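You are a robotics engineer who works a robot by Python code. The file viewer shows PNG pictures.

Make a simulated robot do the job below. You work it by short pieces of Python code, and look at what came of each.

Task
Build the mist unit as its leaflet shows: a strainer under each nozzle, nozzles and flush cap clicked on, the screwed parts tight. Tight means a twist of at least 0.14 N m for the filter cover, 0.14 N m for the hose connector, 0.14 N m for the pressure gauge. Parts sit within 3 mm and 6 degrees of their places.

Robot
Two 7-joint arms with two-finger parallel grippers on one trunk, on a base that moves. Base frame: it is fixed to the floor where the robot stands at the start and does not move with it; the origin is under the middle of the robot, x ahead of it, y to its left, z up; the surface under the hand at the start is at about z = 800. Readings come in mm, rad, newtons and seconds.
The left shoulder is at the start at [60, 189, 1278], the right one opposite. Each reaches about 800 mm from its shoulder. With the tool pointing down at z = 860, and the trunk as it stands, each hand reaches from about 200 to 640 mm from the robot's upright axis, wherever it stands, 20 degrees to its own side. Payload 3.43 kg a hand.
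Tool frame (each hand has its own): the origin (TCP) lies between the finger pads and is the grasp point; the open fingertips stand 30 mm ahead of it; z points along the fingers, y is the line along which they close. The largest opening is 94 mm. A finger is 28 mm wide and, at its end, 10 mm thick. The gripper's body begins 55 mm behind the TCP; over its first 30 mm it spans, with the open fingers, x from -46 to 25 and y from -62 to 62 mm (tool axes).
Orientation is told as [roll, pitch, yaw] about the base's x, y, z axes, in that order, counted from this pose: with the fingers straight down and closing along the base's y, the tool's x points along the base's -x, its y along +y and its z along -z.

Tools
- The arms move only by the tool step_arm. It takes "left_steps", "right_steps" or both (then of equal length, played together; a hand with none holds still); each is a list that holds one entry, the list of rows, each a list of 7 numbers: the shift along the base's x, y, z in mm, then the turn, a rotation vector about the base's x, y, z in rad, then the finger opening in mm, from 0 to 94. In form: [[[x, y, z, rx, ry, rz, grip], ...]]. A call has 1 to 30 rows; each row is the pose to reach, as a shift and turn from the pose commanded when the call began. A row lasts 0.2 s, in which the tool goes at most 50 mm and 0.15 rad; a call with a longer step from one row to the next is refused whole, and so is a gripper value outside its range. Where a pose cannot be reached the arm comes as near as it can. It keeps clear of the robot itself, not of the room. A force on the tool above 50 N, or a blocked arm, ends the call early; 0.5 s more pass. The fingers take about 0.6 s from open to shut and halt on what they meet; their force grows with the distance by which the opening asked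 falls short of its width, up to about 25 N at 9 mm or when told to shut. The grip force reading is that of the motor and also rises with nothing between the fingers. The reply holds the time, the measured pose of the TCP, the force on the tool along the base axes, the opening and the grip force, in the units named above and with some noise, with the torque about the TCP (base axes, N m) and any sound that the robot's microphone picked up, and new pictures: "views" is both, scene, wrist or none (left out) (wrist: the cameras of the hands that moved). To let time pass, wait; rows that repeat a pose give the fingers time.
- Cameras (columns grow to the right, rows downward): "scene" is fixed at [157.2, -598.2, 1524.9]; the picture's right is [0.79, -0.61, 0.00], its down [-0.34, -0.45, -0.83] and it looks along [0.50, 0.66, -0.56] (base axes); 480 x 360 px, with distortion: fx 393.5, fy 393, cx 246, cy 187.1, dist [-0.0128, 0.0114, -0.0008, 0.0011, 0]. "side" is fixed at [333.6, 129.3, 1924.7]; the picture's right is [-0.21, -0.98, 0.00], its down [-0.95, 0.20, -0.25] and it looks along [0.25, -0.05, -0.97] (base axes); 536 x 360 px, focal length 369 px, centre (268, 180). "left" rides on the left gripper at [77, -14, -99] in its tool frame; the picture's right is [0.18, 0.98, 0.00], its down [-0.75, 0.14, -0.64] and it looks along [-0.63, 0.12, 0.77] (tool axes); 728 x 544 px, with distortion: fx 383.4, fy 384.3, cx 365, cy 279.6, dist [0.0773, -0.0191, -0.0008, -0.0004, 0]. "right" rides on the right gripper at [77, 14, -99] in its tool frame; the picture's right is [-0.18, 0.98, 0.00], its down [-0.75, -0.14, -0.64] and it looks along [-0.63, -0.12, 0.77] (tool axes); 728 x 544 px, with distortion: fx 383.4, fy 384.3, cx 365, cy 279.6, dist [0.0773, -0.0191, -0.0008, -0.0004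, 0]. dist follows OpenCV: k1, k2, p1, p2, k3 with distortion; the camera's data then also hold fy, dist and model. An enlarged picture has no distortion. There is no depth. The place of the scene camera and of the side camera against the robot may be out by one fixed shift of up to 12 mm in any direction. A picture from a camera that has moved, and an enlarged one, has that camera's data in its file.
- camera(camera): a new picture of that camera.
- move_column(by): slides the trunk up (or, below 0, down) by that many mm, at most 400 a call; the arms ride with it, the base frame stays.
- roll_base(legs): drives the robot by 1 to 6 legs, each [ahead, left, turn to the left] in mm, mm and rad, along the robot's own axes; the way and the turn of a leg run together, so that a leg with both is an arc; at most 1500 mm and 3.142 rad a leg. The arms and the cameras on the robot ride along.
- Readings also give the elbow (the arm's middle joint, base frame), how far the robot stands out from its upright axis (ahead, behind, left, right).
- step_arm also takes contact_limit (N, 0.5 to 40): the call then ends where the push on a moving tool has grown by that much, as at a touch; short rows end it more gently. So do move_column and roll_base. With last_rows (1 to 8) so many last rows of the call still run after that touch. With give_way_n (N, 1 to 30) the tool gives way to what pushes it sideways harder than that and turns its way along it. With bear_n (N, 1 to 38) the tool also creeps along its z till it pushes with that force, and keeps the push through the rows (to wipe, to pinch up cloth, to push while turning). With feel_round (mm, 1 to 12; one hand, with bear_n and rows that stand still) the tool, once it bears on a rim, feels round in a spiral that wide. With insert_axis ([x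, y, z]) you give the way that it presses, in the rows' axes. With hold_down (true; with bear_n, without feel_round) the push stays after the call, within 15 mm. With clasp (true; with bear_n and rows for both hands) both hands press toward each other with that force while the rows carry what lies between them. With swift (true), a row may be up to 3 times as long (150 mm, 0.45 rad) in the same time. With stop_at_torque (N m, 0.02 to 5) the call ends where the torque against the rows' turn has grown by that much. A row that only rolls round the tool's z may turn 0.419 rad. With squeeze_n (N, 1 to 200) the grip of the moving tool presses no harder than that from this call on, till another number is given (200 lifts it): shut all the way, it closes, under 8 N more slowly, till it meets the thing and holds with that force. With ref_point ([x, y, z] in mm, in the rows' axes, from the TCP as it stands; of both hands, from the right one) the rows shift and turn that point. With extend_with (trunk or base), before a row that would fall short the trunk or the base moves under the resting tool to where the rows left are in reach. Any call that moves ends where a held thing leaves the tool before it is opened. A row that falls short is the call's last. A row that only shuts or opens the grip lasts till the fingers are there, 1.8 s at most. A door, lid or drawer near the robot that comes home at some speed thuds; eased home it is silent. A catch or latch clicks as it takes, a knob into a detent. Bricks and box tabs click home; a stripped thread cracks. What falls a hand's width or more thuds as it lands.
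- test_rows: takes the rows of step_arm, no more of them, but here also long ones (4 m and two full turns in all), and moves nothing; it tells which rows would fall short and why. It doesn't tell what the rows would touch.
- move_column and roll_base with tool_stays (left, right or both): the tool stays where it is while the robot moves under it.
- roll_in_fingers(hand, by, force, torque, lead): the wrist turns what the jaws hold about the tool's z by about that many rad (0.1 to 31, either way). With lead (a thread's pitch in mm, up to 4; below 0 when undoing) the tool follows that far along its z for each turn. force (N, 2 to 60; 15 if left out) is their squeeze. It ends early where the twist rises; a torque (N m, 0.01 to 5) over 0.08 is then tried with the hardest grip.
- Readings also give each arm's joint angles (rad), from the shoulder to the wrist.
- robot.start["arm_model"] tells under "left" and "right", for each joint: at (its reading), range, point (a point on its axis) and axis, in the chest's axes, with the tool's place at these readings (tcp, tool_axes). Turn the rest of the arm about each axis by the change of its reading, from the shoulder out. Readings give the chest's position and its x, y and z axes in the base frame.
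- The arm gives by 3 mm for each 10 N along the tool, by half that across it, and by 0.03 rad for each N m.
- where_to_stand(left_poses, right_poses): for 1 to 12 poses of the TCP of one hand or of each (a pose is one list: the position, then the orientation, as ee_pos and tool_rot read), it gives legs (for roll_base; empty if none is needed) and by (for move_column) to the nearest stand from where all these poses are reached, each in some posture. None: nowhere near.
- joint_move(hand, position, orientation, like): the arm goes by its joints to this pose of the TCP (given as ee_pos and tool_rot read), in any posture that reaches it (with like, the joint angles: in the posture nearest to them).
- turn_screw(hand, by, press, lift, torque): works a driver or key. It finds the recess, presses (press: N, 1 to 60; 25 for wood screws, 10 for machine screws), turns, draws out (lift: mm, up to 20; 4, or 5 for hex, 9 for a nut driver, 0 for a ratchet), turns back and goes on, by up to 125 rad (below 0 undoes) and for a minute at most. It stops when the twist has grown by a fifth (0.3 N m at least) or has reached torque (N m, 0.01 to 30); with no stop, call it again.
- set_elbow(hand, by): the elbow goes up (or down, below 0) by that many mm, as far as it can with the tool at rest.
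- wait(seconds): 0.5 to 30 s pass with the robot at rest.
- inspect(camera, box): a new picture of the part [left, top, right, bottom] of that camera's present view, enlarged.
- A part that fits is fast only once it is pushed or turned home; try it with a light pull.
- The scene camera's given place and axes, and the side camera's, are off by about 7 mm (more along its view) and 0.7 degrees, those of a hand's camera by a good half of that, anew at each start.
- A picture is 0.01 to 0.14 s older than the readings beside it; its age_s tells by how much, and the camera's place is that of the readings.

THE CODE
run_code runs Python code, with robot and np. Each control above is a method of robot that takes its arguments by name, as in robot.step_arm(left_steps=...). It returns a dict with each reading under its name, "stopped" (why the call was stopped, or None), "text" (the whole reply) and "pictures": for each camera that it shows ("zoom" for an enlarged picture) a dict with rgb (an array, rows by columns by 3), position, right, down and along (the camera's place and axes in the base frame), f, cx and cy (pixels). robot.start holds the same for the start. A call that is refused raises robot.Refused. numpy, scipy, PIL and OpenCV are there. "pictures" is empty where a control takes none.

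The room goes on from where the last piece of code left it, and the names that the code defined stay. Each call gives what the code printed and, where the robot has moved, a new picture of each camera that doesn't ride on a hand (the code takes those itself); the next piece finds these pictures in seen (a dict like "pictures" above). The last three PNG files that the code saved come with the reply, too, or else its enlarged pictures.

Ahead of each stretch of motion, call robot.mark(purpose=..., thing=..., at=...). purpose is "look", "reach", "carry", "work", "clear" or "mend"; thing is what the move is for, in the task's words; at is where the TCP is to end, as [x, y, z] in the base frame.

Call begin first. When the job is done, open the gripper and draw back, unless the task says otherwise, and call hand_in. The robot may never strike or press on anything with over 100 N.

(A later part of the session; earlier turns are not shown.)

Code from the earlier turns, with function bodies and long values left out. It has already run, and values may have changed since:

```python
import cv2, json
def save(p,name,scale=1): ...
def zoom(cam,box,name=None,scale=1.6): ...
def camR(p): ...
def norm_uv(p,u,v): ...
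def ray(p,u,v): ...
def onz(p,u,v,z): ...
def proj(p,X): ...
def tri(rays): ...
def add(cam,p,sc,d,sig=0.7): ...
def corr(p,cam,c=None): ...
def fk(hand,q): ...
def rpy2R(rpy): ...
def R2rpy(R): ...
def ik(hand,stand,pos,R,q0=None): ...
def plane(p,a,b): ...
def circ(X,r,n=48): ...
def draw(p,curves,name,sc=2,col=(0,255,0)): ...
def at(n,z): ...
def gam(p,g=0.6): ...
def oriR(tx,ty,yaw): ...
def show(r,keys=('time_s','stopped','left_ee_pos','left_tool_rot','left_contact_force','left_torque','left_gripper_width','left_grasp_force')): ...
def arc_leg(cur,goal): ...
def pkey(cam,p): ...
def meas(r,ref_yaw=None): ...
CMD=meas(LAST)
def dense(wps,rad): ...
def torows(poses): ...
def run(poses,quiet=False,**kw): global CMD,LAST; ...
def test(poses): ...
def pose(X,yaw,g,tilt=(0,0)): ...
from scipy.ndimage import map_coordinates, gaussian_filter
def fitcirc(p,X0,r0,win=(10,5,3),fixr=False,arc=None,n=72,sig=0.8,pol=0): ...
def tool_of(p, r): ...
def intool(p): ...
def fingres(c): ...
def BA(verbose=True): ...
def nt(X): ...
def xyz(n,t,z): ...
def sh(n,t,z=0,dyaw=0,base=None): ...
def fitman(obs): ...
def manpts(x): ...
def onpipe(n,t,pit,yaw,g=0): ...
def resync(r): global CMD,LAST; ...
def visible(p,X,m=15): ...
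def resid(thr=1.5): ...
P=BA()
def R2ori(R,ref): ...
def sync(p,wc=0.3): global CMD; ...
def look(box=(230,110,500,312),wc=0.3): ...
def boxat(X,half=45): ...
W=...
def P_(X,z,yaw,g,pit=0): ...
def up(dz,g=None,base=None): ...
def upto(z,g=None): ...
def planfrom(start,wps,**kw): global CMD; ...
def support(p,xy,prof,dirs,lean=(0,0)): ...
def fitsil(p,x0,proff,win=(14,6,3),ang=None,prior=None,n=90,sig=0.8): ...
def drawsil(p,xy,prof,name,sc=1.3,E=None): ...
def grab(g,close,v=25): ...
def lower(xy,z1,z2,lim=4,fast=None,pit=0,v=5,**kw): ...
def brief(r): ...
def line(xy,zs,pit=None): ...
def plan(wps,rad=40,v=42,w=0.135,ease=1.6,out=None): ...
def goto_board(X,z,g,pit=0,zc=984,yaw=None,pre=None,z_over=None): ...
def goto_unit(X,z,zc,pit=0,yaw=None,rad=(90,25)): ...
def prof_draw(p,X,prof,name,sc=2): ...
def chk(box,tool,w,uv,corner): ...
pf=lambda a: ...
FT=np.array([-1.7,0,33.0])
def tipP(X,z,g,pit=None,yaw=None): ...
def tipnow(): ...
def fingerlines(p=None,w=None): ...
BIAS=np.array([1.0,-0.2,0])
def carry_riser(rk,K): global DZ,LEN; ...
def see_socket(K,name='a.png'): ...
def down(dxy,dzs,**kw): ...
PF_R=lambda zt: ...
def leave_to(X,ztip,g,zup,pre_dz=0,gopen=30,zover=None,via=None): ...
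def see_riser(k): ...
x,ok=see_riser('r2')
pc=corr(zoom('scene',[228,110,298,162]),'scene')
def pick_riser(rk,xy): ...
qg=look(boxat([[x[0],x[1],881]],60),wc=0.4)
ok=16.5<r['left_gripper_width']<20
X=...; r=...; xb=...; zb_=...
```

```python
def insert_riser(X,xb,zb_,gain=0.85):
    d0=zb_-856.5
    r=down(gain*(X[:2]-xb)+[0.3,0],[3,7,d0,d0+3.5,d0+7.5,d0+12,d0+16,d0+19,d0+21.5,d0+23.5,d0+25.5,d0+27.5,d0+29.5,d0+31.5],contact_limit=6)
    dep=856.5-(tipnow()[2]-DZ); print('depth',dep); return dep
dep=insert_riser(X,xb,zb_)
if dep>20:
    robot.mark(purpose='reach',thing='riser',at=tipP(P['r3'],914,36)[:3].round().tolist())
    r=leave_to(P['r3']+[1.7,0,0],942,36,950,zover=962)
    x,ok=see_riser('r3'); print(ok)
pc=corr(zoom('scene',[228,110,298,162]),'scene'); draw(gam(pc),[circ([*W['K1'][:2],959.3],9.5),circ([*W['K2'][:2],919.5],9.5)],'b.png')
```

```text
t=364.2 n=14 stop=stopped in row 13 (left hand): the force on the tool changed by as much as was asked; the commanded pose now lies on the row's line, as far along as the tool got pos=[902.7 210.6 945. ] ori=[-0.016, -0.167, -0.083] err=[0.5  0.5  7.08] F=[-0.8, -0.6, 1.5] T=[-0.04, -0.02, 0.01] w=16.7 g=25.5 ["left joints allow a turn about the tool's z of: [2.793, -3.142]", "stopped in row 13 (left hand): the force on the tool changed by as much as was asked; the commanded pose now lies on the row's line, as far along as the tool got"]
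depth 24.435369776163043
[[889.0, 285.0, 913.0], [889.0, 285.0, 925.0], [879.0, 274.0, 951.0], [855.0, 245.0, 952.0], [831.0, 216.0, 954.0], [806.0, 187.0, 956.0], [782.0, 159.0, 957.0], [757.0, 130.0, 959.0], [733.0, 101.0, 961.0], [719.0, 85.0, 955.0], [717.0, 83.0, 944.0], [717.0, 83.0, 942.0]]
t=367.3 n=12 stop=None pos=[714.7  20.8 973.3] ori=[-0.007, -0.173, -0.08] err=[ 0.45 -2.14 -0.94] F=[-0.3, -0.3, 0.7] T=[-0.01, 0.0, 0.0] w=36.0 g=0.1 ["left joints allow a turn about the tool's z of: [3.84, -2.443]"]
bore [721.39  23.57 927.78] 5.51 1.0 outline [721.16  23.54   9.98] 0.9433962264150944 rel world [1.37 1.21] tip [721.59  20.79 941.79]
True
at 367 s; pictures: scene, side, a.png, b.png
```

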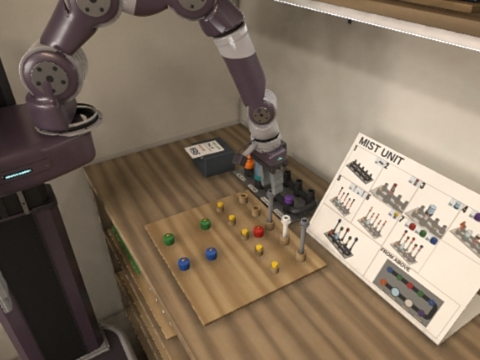

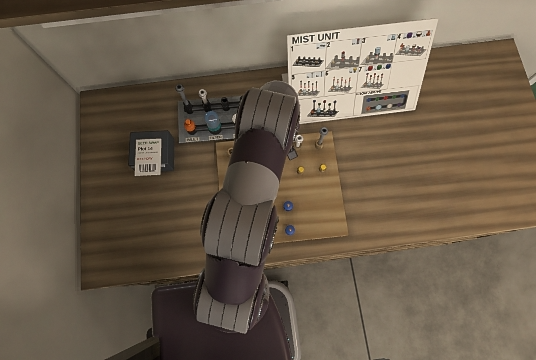

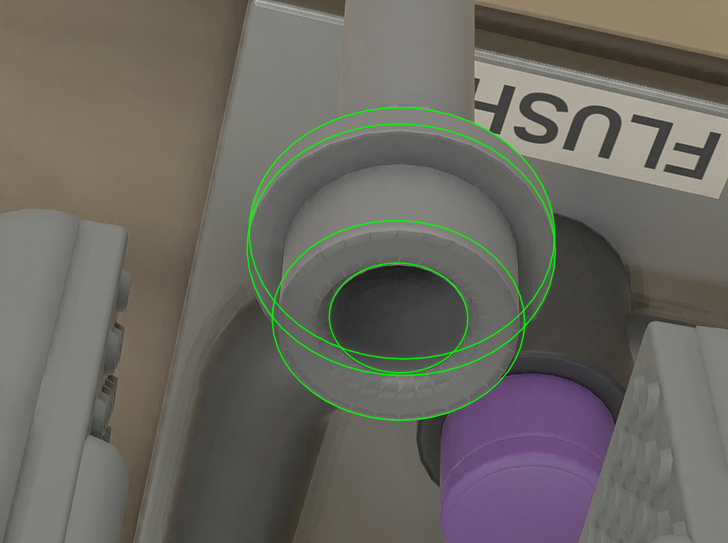

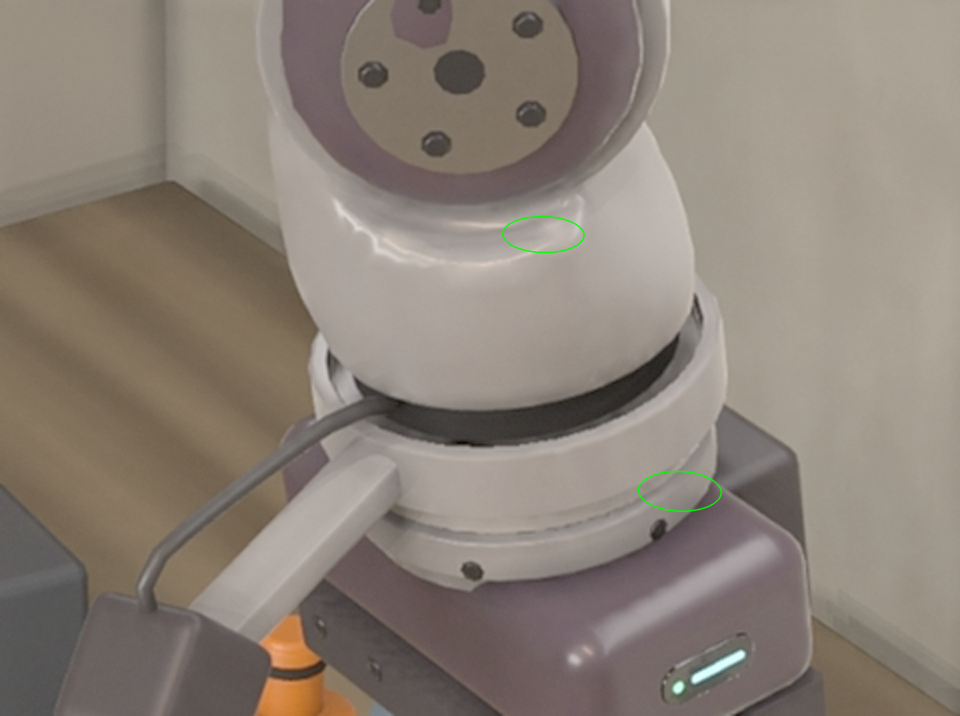

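```python
def pick_riser(rk,xy,gain=0.7):
    t=tipnow(); c=np.array(xy[:2]); c=t[:2]+gain*(c-t[:2])
    r=grab(tipP(c,P[rk][2]-15,36),0,v=14)
    q=look(boxat([[c[0],c[1],P[rk][2]-8]],60),wc=0.4); print('tip',tipnow(),'grip depth',P[rk][2]-tipnow()[2])
    return 21<r['left_gripper_width']<26,q
ok,qg=pick_riser('r3',[721.3,23.55]); save(gam(qg),'b.png')
if ok:
    r=carry_riser('r3','K3'); X,xb,zb_,q=see_socket('K3')
```

```text
t=369.0 n=6 stop=None pos=[714.3  22.3 946.5] ori=[-0.018, -0.171, -0.089] err=[ 0.15 -1.03  0.18] F=[0.0, -1.1, 0.3] T=[-0.03, 0.0, 0.0] w=23.8 g=24.8 ['left_mean force: [0.28, -0.23, 0.0]', "left joints allow a turn about the tool's z of: [4.014, -2.443]"]
tip [721.41  22.13 914.44] grip depth 14.649242926995953
[[717.0, 82.0, 814.0], [717.0, 82.0, 845.0], [719.0, 84.0, 877.0], [735.0, 98.0, 900.0], [759.0, 118.0, 904.0], [784.0, 139.0, 904.0], [809.0, 161.0, 904.0], [834.0, 182.0, 904.0], [859.0, 203.0, 904.0], [881.0, 222.0, 897.0], [884.0, 224.0, 879.0], [884.0, 224.0, 870.0], [884.0, 224.0, 868.0]]
t=372.0 n=13 stop=None pos=[ 891.4  151.4 1010.8] ori=[-0.011, -0.168, -0.081] err=[-1.27  1.28 -0.17] F=[1.0, -1.0, -0.8] T=[0.0, -0.02, -0.01] w=23.8 g=25.3 ["left joints allow a turn about the tool's z of: [2.967, -2.967]"]
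socket [899.61 149.45 856.49] 10.935825785034393 0.9583333333333334 [ 0.7  -0.26  0.  ]
tip end [898.74 151.53] 0.9166666666666666 vs fingers [-0.63  1.33] socket-end [ 0.86 -2.07]
at 372 s; pictures: scene, side, b.png, a.png
```

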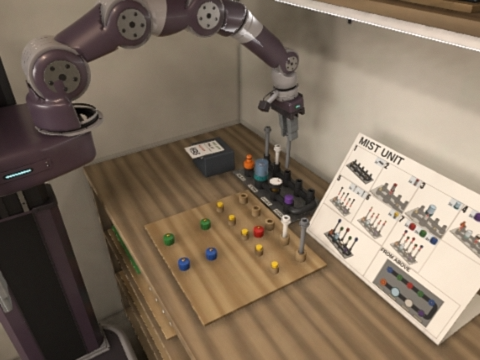

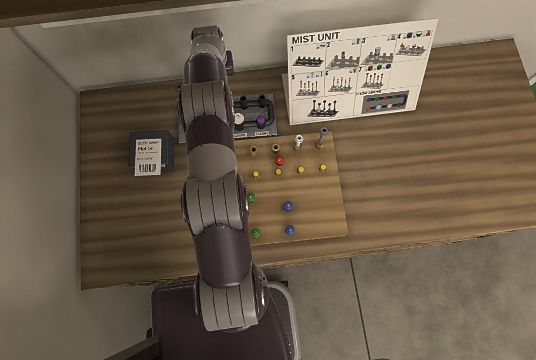

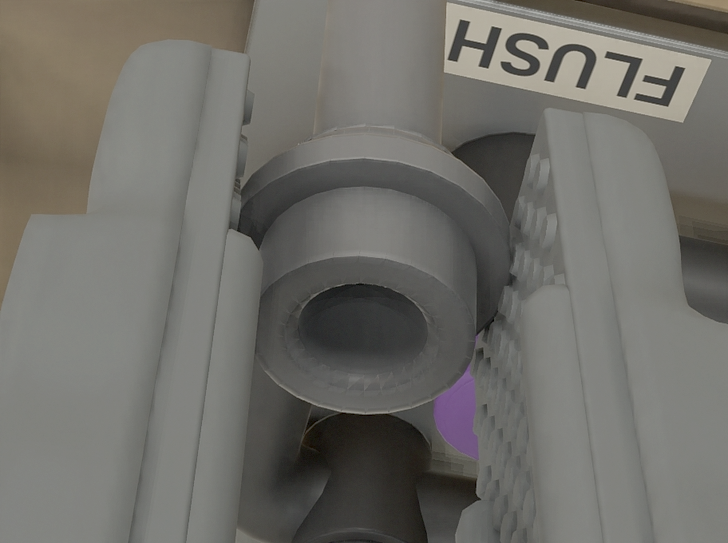

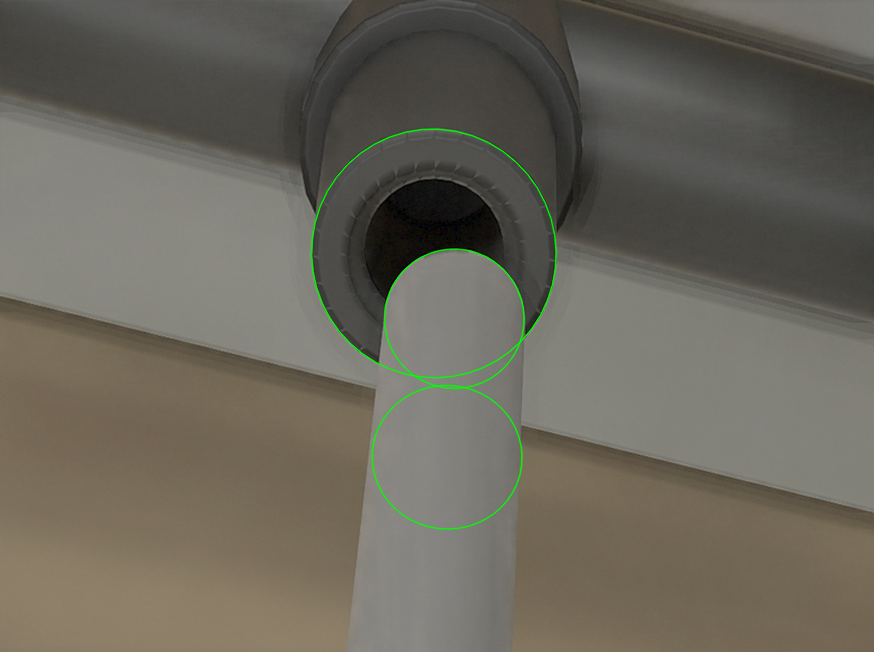

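```python
dep=insert_riser(X,xb,zb_)
if dep>20:
    robot.mark(purpose='reach',thing='riser',at=tipP(P['r4'],874,36)[:3].round().tolist())
    r=leave_to(P['r4']+[1.7,0,0],902,36,985,gopen=36,zover=940)
    x,ok=see_riser('r4'); print(ok)
    if ok:
        ok,qg=pick_riser('r4',x)
        if ok:
            r=carry_riser('r4','K4'); X,xb,zb_,q=see_socket('K4','b.png')
```

```text
t=375.2 n=14 stop=stopped in row 14 (left hand): the force on the tool changed by as much as was asked; the commanded pose now lies on the row's line, as far along as the tool got pos=[893.4 149.7 975.7] ori=[-0.016, -0.175, -0.082] err=[0.19 0.7  8.22] F=[-0.1, -0.5, 0.7] T=[-0.02, -0.04, 0.01] w=23.8 g=25.0 ["left joints allow a turn about the tool's z of: [2.967, -2.967]", "stopped in row 14 (left hand): the force on the tool changed by as much as was asked; the commanded pose now lies on the row's line, as far along as the tool got"]
depth 23.22783079820408
[[885.0, 224.0, 944.0], [885.0, 224.0, 957.0], [875.0, 211.0, 982.0], [849.0, 179.0, 975.0], [823.0, 147.0, 969.0], [797.0, 115.0, 962.0], [772.0, 83.0, 955.0], [746.0, 51.0, 948.0], [720.0, 20.0, 940.0], [715.0, 13.0, 917.0], [715.0, 13.0, 904.0], [715.0, 13.0, 902.0]]
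t=378.2 n=12 stop=None pos=[703.4 -47.3 933.8] ori=[-0.008, -0.166, -0.081] err=[-2.63 -0.91 -0.44] F=[0.5, 1.4, 0.0] T=[0.03, -0.01, 0.01] w=36.0 g=0.0 ["left joints allow a turn about the tool's z of: [3.84, -2.269]"]
bore [714.38 -46.46 888.01] 5.55 0.9583333333333334 outline [714.02 -46.5   10.12] 0.9622641509433962 rel world [2.46 0.5 ] tip [711.53 -47.42 901.41]
True
t=379.8 n=6 stop=None pos=[706.9 -46.6 907.5] ori=[-0.014, -0.17, -0.083] err=[ 0.86 -0.43  0.95] F=[-0.3, -0.5, 0.5] T=[0.03, -0.01, 0.03] w=24.1 g=24.6 ['left_mean force: [0.18, 0.03, -0.06]', "left joints allow a turn about the tool's z of: [4.014, -2.269]"]
tip [713.45 -46.56 874.84] grip depth 14.4678105354443
[[715.0, 13.0, 815.0], [715.0, 13.0, 846.0], [717.0, 15.0, 879.0], [734.0, 30.0, 901.0], [758.0, 52.0, 904.0], [782.0, 75.0, 904.0], [807.0, 97.0, 904.0], [832.0, 119.0, 904.0], [856.0, 141.0, 904.0], [878.0, 161.0, 897.0], [882.0, 164.0, 879.0], [882.0, 164.0, 870.0], [882.0, 164.0, 868.0]]
t=382.7 n=13 stop=None pos=[888.3  90.2 970.7] ori=[-0.014, -0.17, -0.083] err=[ 3.19 -0.47 -0.68] F=[0.3, -0.4, -0.1] T=[-0.01, 0.02, -0.02] w=24.1 g=24.9 ["left joints allow a turn about the tool's z of: [3.142, -2.793]"]
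socket [892.45  91.3  856.45] 11.008612234266234 0.9861111111111112 [1.1  1.03 0.  ]
tip end [892.6   89.55] 0.9791666666666666 vs fingers [-1.53 -0.23] socket-end [-0.16  1.75]
at 383 s; pictures: scene, side, a.png, b.png
```

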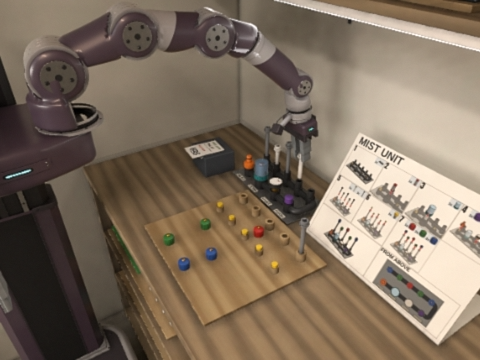

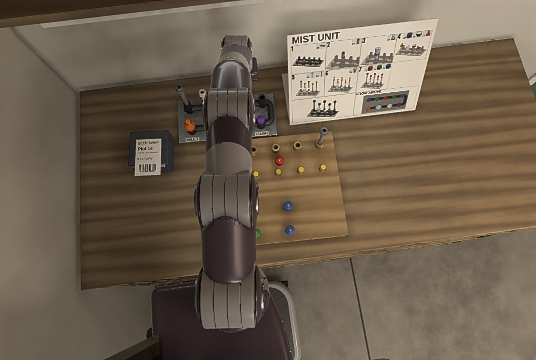

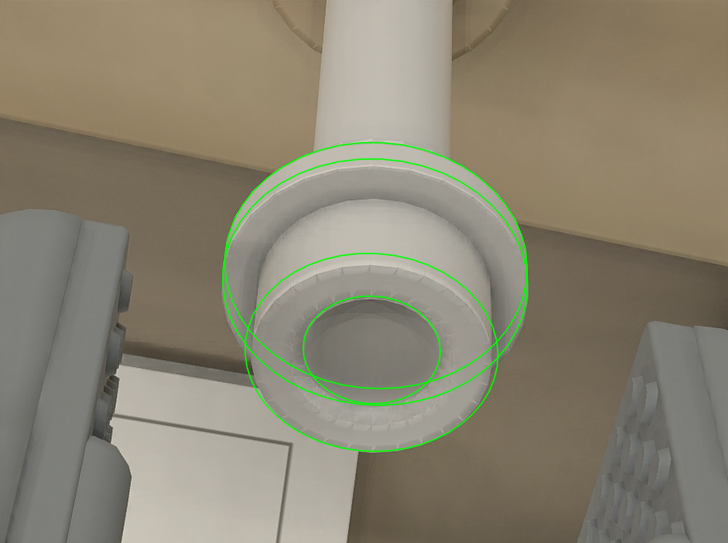

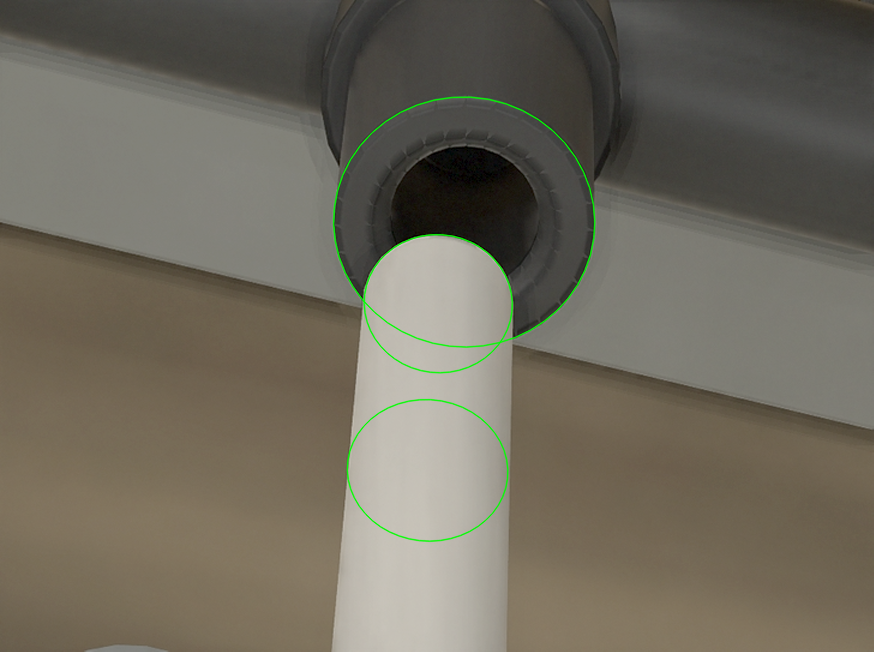

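```python
dep=insert_riser(X,xb,zb_)
if dep>20:
    robot.mark(purpose='reach',thing='riser',at=tipP(P['r5'],914,36)[:3].round().tolist())
    r=leave_to(P['r5']+[1.9,0.3,0],942,36,952,gopen=36,zover=964)
    x,ok=see_riser('r5'); print(ok)
    if ok:
        ok,qg=pick_riser('r5',x)
        if ok:
            r=carry_riser('r5','K5'); X,xb,zb_,q=see_socket('K5','b.png')
```

```text
t=385.9 n=14 stop=stopped in row 13 (left hand): the force on the tool changed by as much as was asked; the commanded pose now lies on the row's line, as far along as the tool got pos=[888.   91.7 935.3] ori=[-0.016, -0.172, -0.083] err=[ 0.96 -0.18  7.43] F=[-1.0, -1.2, 0.7] T=[-0.07, -0.02, 0.02] w=24.1 g=25.3 ["left joints allow a turn about the tool's z of: [2.967, -2.793]", "stopped in row 13 (left hand): the force on the tool changed by as much as was asked; the commanded pose now lies on the row's line, as far along as the tool got"]
depth 24.05653088771487
[[885.0, 166.0, 903.0], [885.0, 166.0, 916.0], [880.0, 159.0, 951.0], [855.0, 127.0, 954.0], [830.0, 94.0, 956.0], [804.0, 61.0, 958.0], [779.0, 29.0, 959.0], [754.0, -4.0, 961.0], [729.0, -37.0, 963.0], [715.0, -55.0, 956.0], [713.0, -57.0, 944.0], [713.0, -57.0, 942.0]]
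t=389.0 n=12 stop=None pos=[ 698.2 -115.8  973.5] ori=[-0.015, -0.163, -0.082] err=[-0.6  -0.08 -0.74] F=[0.4, 0.3, -0.1] T=[0.0, 0.0, -0.04] w=36.0 g=0.0 ["left joints allow a turn about the tool's z of: [3.84, -2.094]"]
bore [ 707.67 -116.33  927.76] 5.57 1.0 outline [ 707.13 -116.38   10.29] 0.8301886792452831 rel world [3.   0.25] tip [ 705.54 -116.56  941.34]
True
t=390.9 n=6 stop=None pos=[ 697.2 -116.5  946.8] ori=[-0.01, -0.167, -0.092] err=[-2.22 -0.67  0.5 ] F=[0.0, -0.2, -0.3] T=[0.01, -0.02, 0.0] w=23.8 g=25.0 ['left_mean force: [0.12, 0.21, 0.01]', "left joints allow a turn about the tool's z of: [3.84, -2.094]"]
tip [ 705.56 -116.9   914.25] grip depth 14.81334124334444
[[713.0, -57.0, 815.0], [713.0, -57.0, 846.0], [715.0, -55.0, 880.0], [732.0, -38.0, 902.0], [757.0, -15.0, 904.0], [781.0, 9.0, 904.0], [805.0, 32.0, 904.0], [829.0, 56.0, 904.0], [853.0, 80.0, 904.0], [876.0, 101.0, 898.0], [879.0, 105.0, 879.0], [879.0, 105.0, 870.0], [879.0, 105.0, 868.0]]
t=394.0 n=13 stop=None pos=[ 878.6   31.8 1010.1] ori=[-0.011, -0.172, -0.082] err=[ 1.13  0.58 -0.68] F=[0.9, -0.2, -0.6] T=[-0.01, -0.02, 0.03] w=23.8 g=25.3 ["left joints allow a turn about the tool's z of: [3.142, -2.618]"]
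socket [883.35  30.72 856.45] 10.97230338078514 0.9583333333333334 [-0.35 -0.09  0.  ]
tip end [886.16  31.58] 0.9791666666666666 vs fingers [0.87 0.05] socket-end [-2.81 -0.85]
at 394 s; pictures: scene, side, a.png, b.png
```

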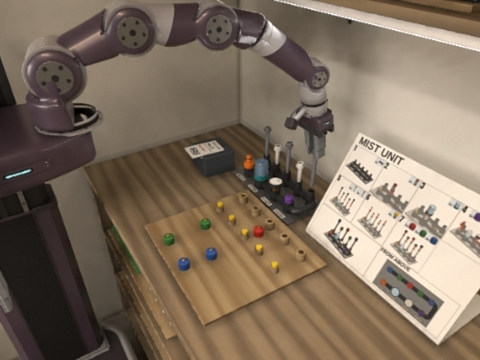

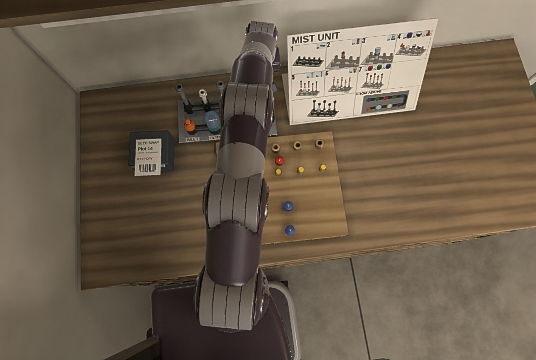

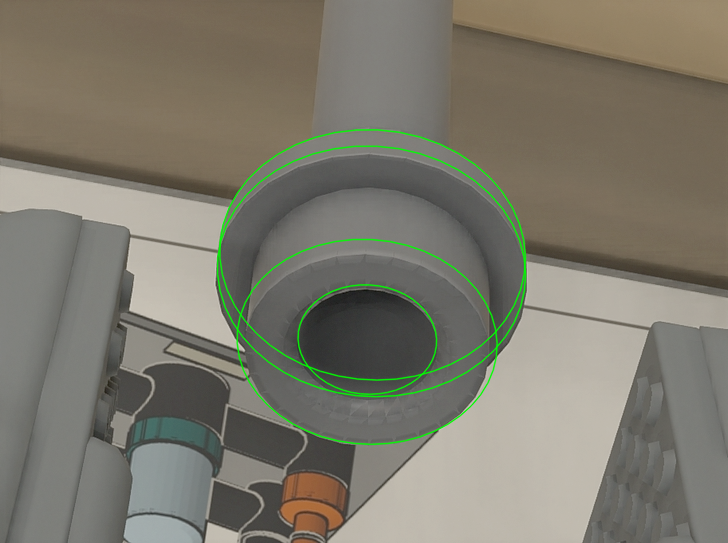

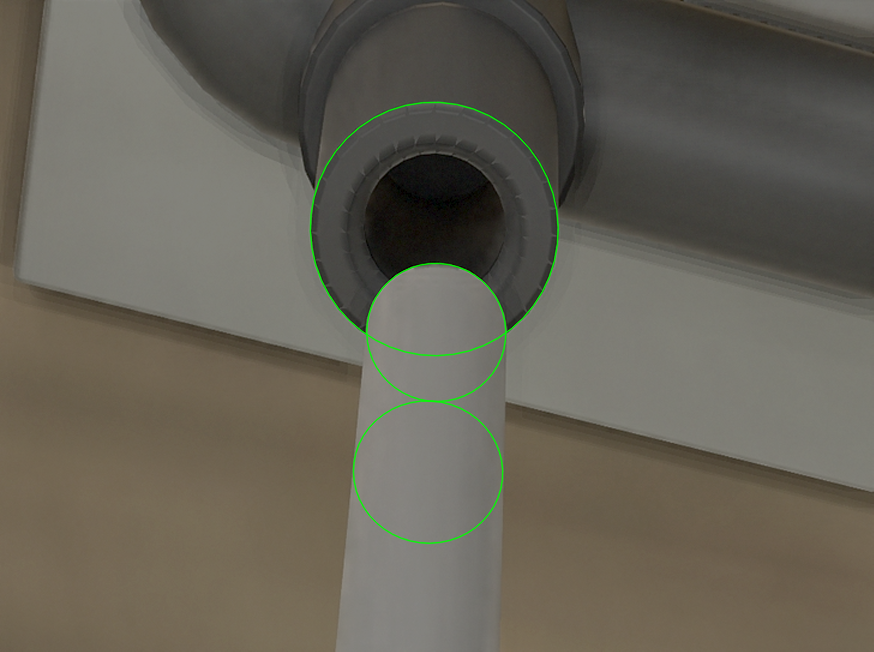

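```python
dep=insert_riser(X,xb,zb_,gain=0.95)
ZS=828.9
def see_strainer(k,name='a.png'):
    c=P[k].copy(); c[2]=ZS; q=look(boxat(c-[0,0,8],50))
    im=np.array(q['rgb']).astype(float); m=(im[...,0]>1.9*im[...,2]+10)&(im[...,1]>1.6*im[...,2]+10)&(im[...,0]>90)
    n_,lab,st,cen=cv2.connectedComponentsWithStats(m.astype(np.uint8)); uv=proj(q,c+[2,0,-3])[0]
    i=1+np.argmin([np.linalg.norm(cen[j]-uv)+(1e4 if st[j,4]<800 else 0) for j in range(1,n_)])
    X0=onz(q,*cen[i],ZS-4)
    pf=lambda a:[(a[0],ZS-0.4),(a[0],ZS-a[1])]
    x,s2,E=fitsil(q,[X0[0],X0[1],7.5,8],pf,win=(8,4,3),prior=[0.3,1])
    print('strainer',x,s2,'rel world',x[:2]-c[:2],'tip',tipnow())
    drawsil(q,x,pf(x[2:])+[(11,ZS-8),(11,804.2)],name,1.0)
    return x,(s2>0.8 and np.linalg.norm(x[:2]-c[:2])<4.5)
if dep>20:
    robot.mark(purpose='reach',thing='strainer',at=tipP(P['s5'],824,28)[:3].round().tolist())
    r=leave_to(P['s5']+[1.9,0.2,0],842,28,985,gopen=36,zover=880)
    x,ok=see_strainer('s5'); print(ok)
    pc=corr(zoom('scene',[255,245,295,275]),'scene'); draw(gam(pc),fingerlines()+[circ([*P['s5'][:2],ZS],7.5)],'b.png')
    pc=corr(zoom('scene',[245,118,335,186]),'scene'); draw(gam(pc),[circ([*W[f'K{i}'][:2],959.3 if i%2 else 919.5],9.5) for i in range(1,6)],'c.png')
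```

```text
t=397.3 n=14 stop=stopped in row 14 (left hand): the force on the tool changed by as much as was asked; the commanded pose now lies on the row's line, as far along as the tool got pos=[877.   32.2 974.9] ori=[-0.021, -0.172, -0.085] err=[1.33 0.95 7.62] F=[-0.1, 0.6, 1.9] T=[0.06, -0.03, 0.01] w=23.8 g=24.8 ["left joints allow a turn about the tool's z of: [3.142, -2.618]", "stopped in row 14 (left hand): the force on the tool changed by as much as was asked; the commanded pose now lies on the row's line, as far along as the tool got"]
depth 23.860449526786965
[[879.0, 105.0, 943.0], [879.0, 105.0, 956.0], [865.0, 97.0, 979.0], [833.0, 76.0, 966.0], [801.0, 54.0, 952.0], [768.0, 33.0, 938.0], [736.0, 12.0, 924.0], [703.0, -9.0, 910.0], [671.0, -30.0, 896.0], [639.0, -51.0, 880.0], [633.0, -55.0, 856.0], [633.0, -55.0, 844.0], [633.0, -55.0, 842.0]]
t=400.6 n=13 stop=None pos=[ 618.8 -107.   873.3] ori=[-0.008, -0.165, -0.083] err=[-0.14 -0.02 -0.94] F=[-0.5, -0.2, 0.0] T=[0.01, -0.02, 0.01] w=28.7 g=0.0 ["left joints allow a turn about the tool's z of: [4.712, -1.92]"]
strainer [ 627.38 -105.8     7.59    8.56] 1.0 rel world [3.11 1.98] tip [ 625.85 -108.2   841.48]
True
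at 401 s; pictures: scene, side, a.png, b.png, c.png
```

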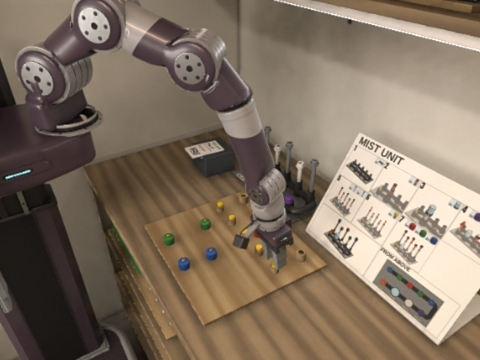

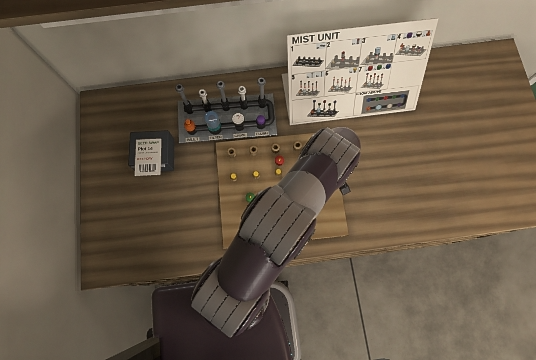

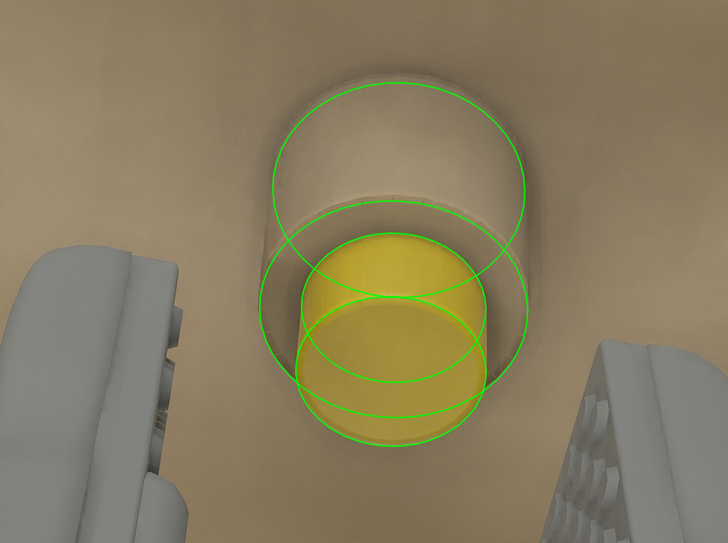

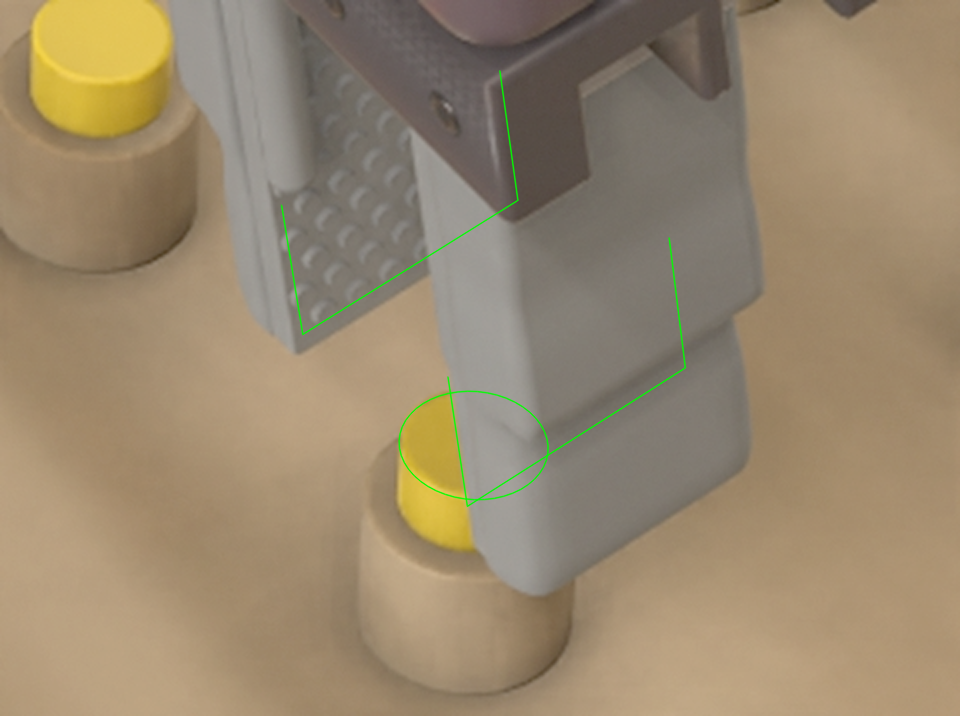

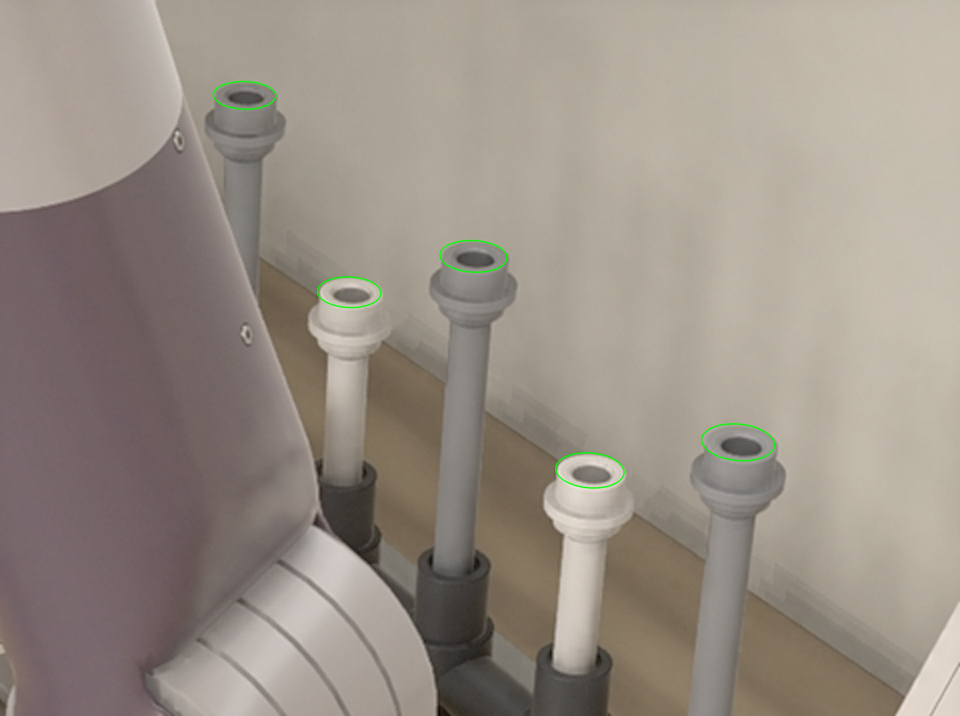

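```python
TOP={f'K{i}':np.array([*W[f'K{i}'][:2],959.2 if i%2 else 919.3]) for i in range(1,6)}
def pick_strainer(xy,gain=0.75):
    global SOFF
    t=tipnow(); c=np.array(xy[:2]); c=t[:2]+gain*(c-t[:2])
    r=grab(tipP(c,ZS-4.9,26),8,v=10)
    q=look(boxat([[c[0],c[1],ZS-6]],50),wc=0.4); t=tipnow(); print('tip',t,'grip depth',ZS-t[2])
    SOFF=ZS-t[2]
    return 12<r['left_gripper_width']<16.5,q
def carry_small(K,z_tip,zc,thing,z_end):
    t0=tipnow(); tgt=TOP[K]+[1.5,0,0]; g=CMD[6]
    n0,t_0,_=nt(t0); n1,t_1,_=nt(tgt); f=np.clip((760-n0)/(n1-n0),0.3,0.8)
    a_=tipP(t0,t0[2]+60,g); a_[3:6]=CMD[3:6]
    wp=[a_,tipP(t0*(1-f)+tgt*f,zc-12,g),tipP(tgt,zc,g),tipP(tgt,z_tip,g)]
    ps=plan(wp,rad=[35,70,20],v=42,out=3.6)
    print([nt(p[:3]+oriR(*p[3:6])@FT).round().tolist() for p in ps])
    robot.mark(purpose='carry',thing=thing,at=tipP(tgt,z_end,g)[:3].round().tolist())
    return run(ps)
ok,qg=pick_strainer(x); save(gam(qg),'a.png')
if ok:
    r=carry_small('K5',TOP['K5'][2]+32,1004,'strainer',TOP['K5'][2]+3)
    t=tipnow(); q=look(boxat([TOP['K5'],t],45)); t=tipnow()
    draw(gam(q),[circ(TOP['K5']+[1.5,0,0],9.5),circ(t+[0,0,SOFF],7.5),circ(t+[0,0,SOFF-8],7.5),circ(t+[0,0,SOFF-22],4.5)],'b.png',sc=1.3)
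    pc=corr(zoom('scene',[295,135,339,168]),'scene'); draw(gam(pc),[circ(TOP['K5'],9.5),circ(t+[0,0,SOFF-22],4.5)],'c.png')
```

```text
t=402.1 n=6 stop=None pos=[ 618.1 -106.7  857. ] ori=[-0.014, -0.169, -0.079] err=[-1.67 -0.91  0.76] F=[0.3, 1.2, 3.2] T=[0.04, 0.03, -0.01] w=14.0 g=15.3 ['left_mean force: [-0.59, 0.26, 1.96]', "left joints allow a turn about the tool's z of: [4.887, -1.92]"]
tip [ 626.09 -106.5   824.68] grip depth 4.222288050824773
[[633.0, -54.0, 837.0], [636.0, -52.0, 872.0], [654.0, -40.0, 903.0], [680.0, -23.0, 925.0], [707.0, -6.0, 947.0], [734.0, 11.0, 968.0], [763.0, 30.0, 983.0], [794.0, 50.0, 994.0], [826.0, 70.0, 999.0], [856.0, 90.0, 1002.0], [875.0, 102.0, 1001.0], [879.0, 105.0, 993.0], [880.0, 105.0, 991.0]]
t=405.2 n=13 stop=None pos=[ 877.8   31.5 1021.9] ori=[-0.015, -0.169, -0.081] err=[-0.17  0.08 -1.54] F=[0.7, -0.9, -0.4] T=[-0.04, -0.02, 0.02] w=14.0 g=14.7 ["left joints allow a turn about the tool's z of: [3.142, -2.618]"]
at 405 s; pictures: scene, side, a.png, b.png, c.png
```

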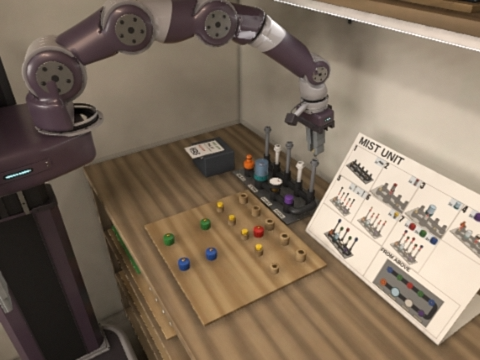

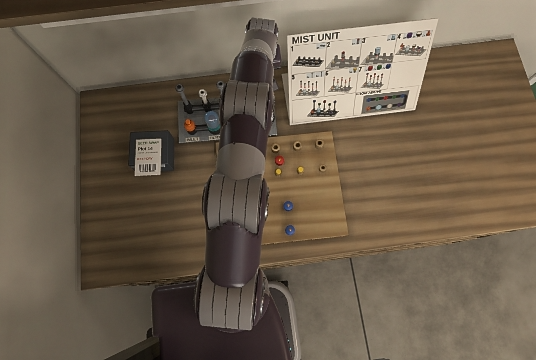

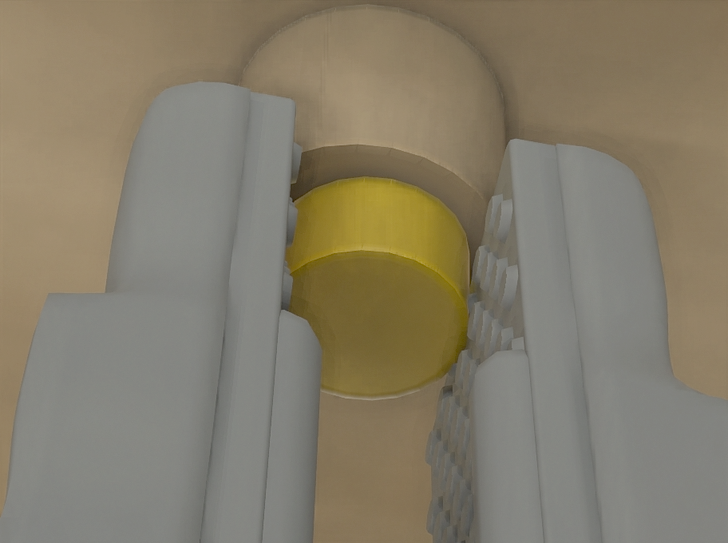

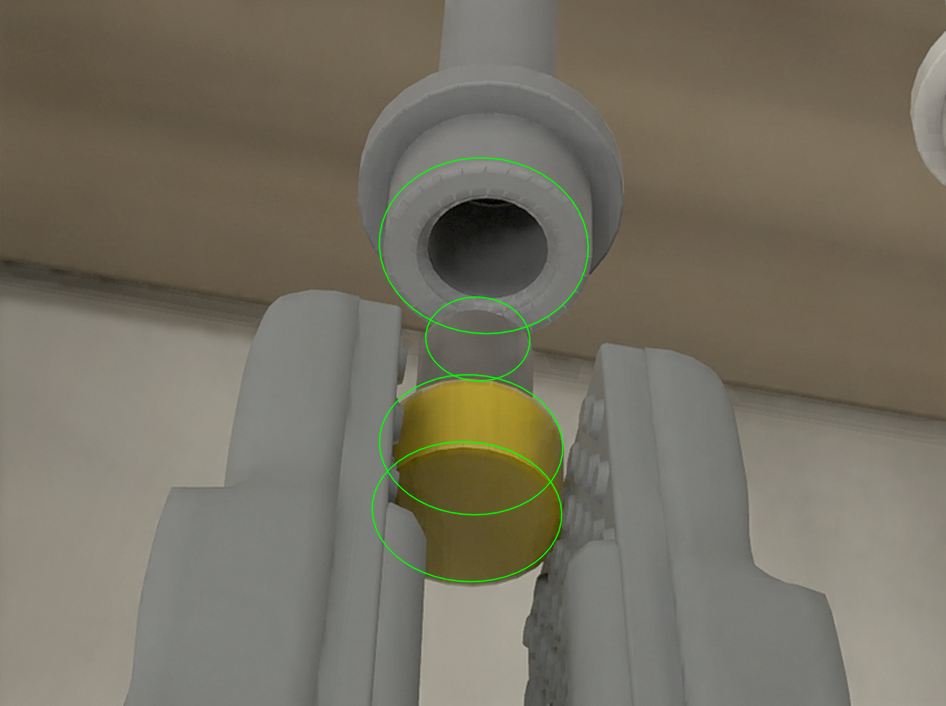

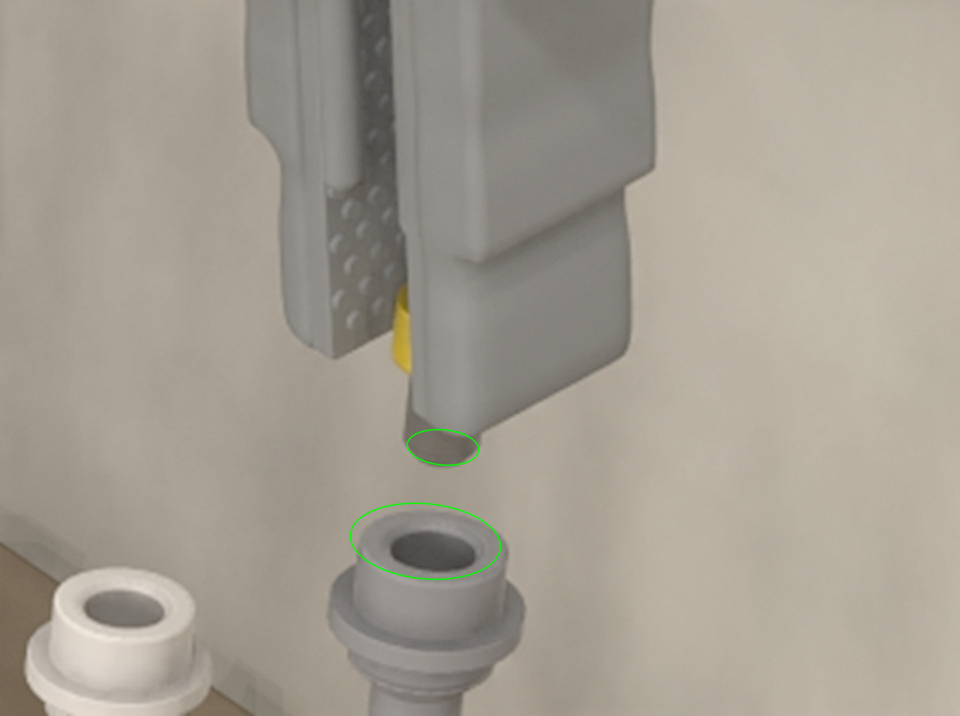

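```python
def see_bore(K,name='b.png'):
    t=tipnow(); q=look(boxat([TOP[K],t],45)); t=tipnow(); zt=TOP[K][2]
    # bore: start from the darkest blob near the expected place
    im=np.array(q['rgb']).astype(float).mean(2); g=gaussian_filter(im,14)-gaussian_filter(im,45)
    uv=proj(q,TOP[K]+[1.5,0,-1.3])[0]; yy,xx=np.mgrid[:im.shape[0],:im.shape[1]]
    best=None
    for dx in (-2,0,2):
        for dy in (-2,0,2):
            X,rr,sh_=fitcirc(q,TOP[K]+[1.5+dx,dy,-1.3],5.5,win=(12,6,3),pol=1,fixr=True,n=48)
            if best is None or sh_>best[2]: best=(X,rr,sh_)
    X,rr,sh_=best; X,rr,sh_=fitcirc(q,X,5.5,win=(3,2),pol=1)
    zh=t[2]+SOFF
    pf=lambda a:[(7.5,zh-0.4),(7.5,zh-8.2)]
    xh,s2,E=fitsil(q,[t[0]+0.4,t[1]+0.2],pf,win=(14,6,3),ang=[(60,116),(235,325)])
    print('bore',X,round(rr,2),sh_,'rel world',X[:2]-TOP[K][:2],'head',xh,s2,'vs fingers',xh-t[:2],'bore-head',X[:2]-xh)
    draw(gam(q),[circ(X,rr)]+[circ([*xh,z],r_) for r_,z in pf(0)],name,sc=1.0)
    return X[:2]-xh,zh-8-zt,(sh_>0.7 and s2>0.7 and abs(rr-5.5)<0.3 and np.linalg.norm(X[:2]-xh)<4)
def seat_strainer(dxy,gap,gain=0.9):
    # gap: head's underside above the riser's top
    r=down(gain*np.array(dxy),[4,9,13.5,17,20,gap-4.5,gap-2,gap,gap+1.5,gap+3,gap+4.5],contact_limit=4)
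    return r
dxy,gap,ok=see_bore('K5'); print(dxy,gap,ok)
if ok:
    r=seat_strainer(dxy,gap); print('left over',tipnow()[2]+SOFF-8-TOP['K5'][2])
    q=look(boxat([TOP['K5']],50)); save(gam(q),'a.png')
    pc=corr(zoom('scene',[295,135,339,168]),'scene'); save(gam(pc),'c.png',2)
```

```text
bore [886.11  31.24 957.9 ] 5.48 1.0 rel world [2.41 0.43] head [885.66  30.92] 0.7297297297297297 vs fingers [0.62 0.14] bore-head [0.45 0.32]
[0.45 0.32] 27.329344278625854 True
t=408.0 n=11 stop=stopped in row 11 (left hand): the force on the tool changed by as much as was asked; the commanded pose now lies on the row's line, as far along as the tool got pos=[878.5  31.4 994.1] ori=[-0.014, -0.167, -0.079] err=[ 0.26 -0.28  3.38] F=[0.4, -0.5, 1.2] T=[0.04, -0.02, 0.0] w=14.0 g=15.5 ["left joints allow a turn about the tool's z of: [3.142, -2.618]", "stopped in row 11 (left hand): the force on the tool changed by as much as was asked; the commanded pose now lies on the row's line, as far along as the tool got"]
left over -1.1288355362938773
at 408 s; pictures: scene, side, b.png, a.png, c.png
```

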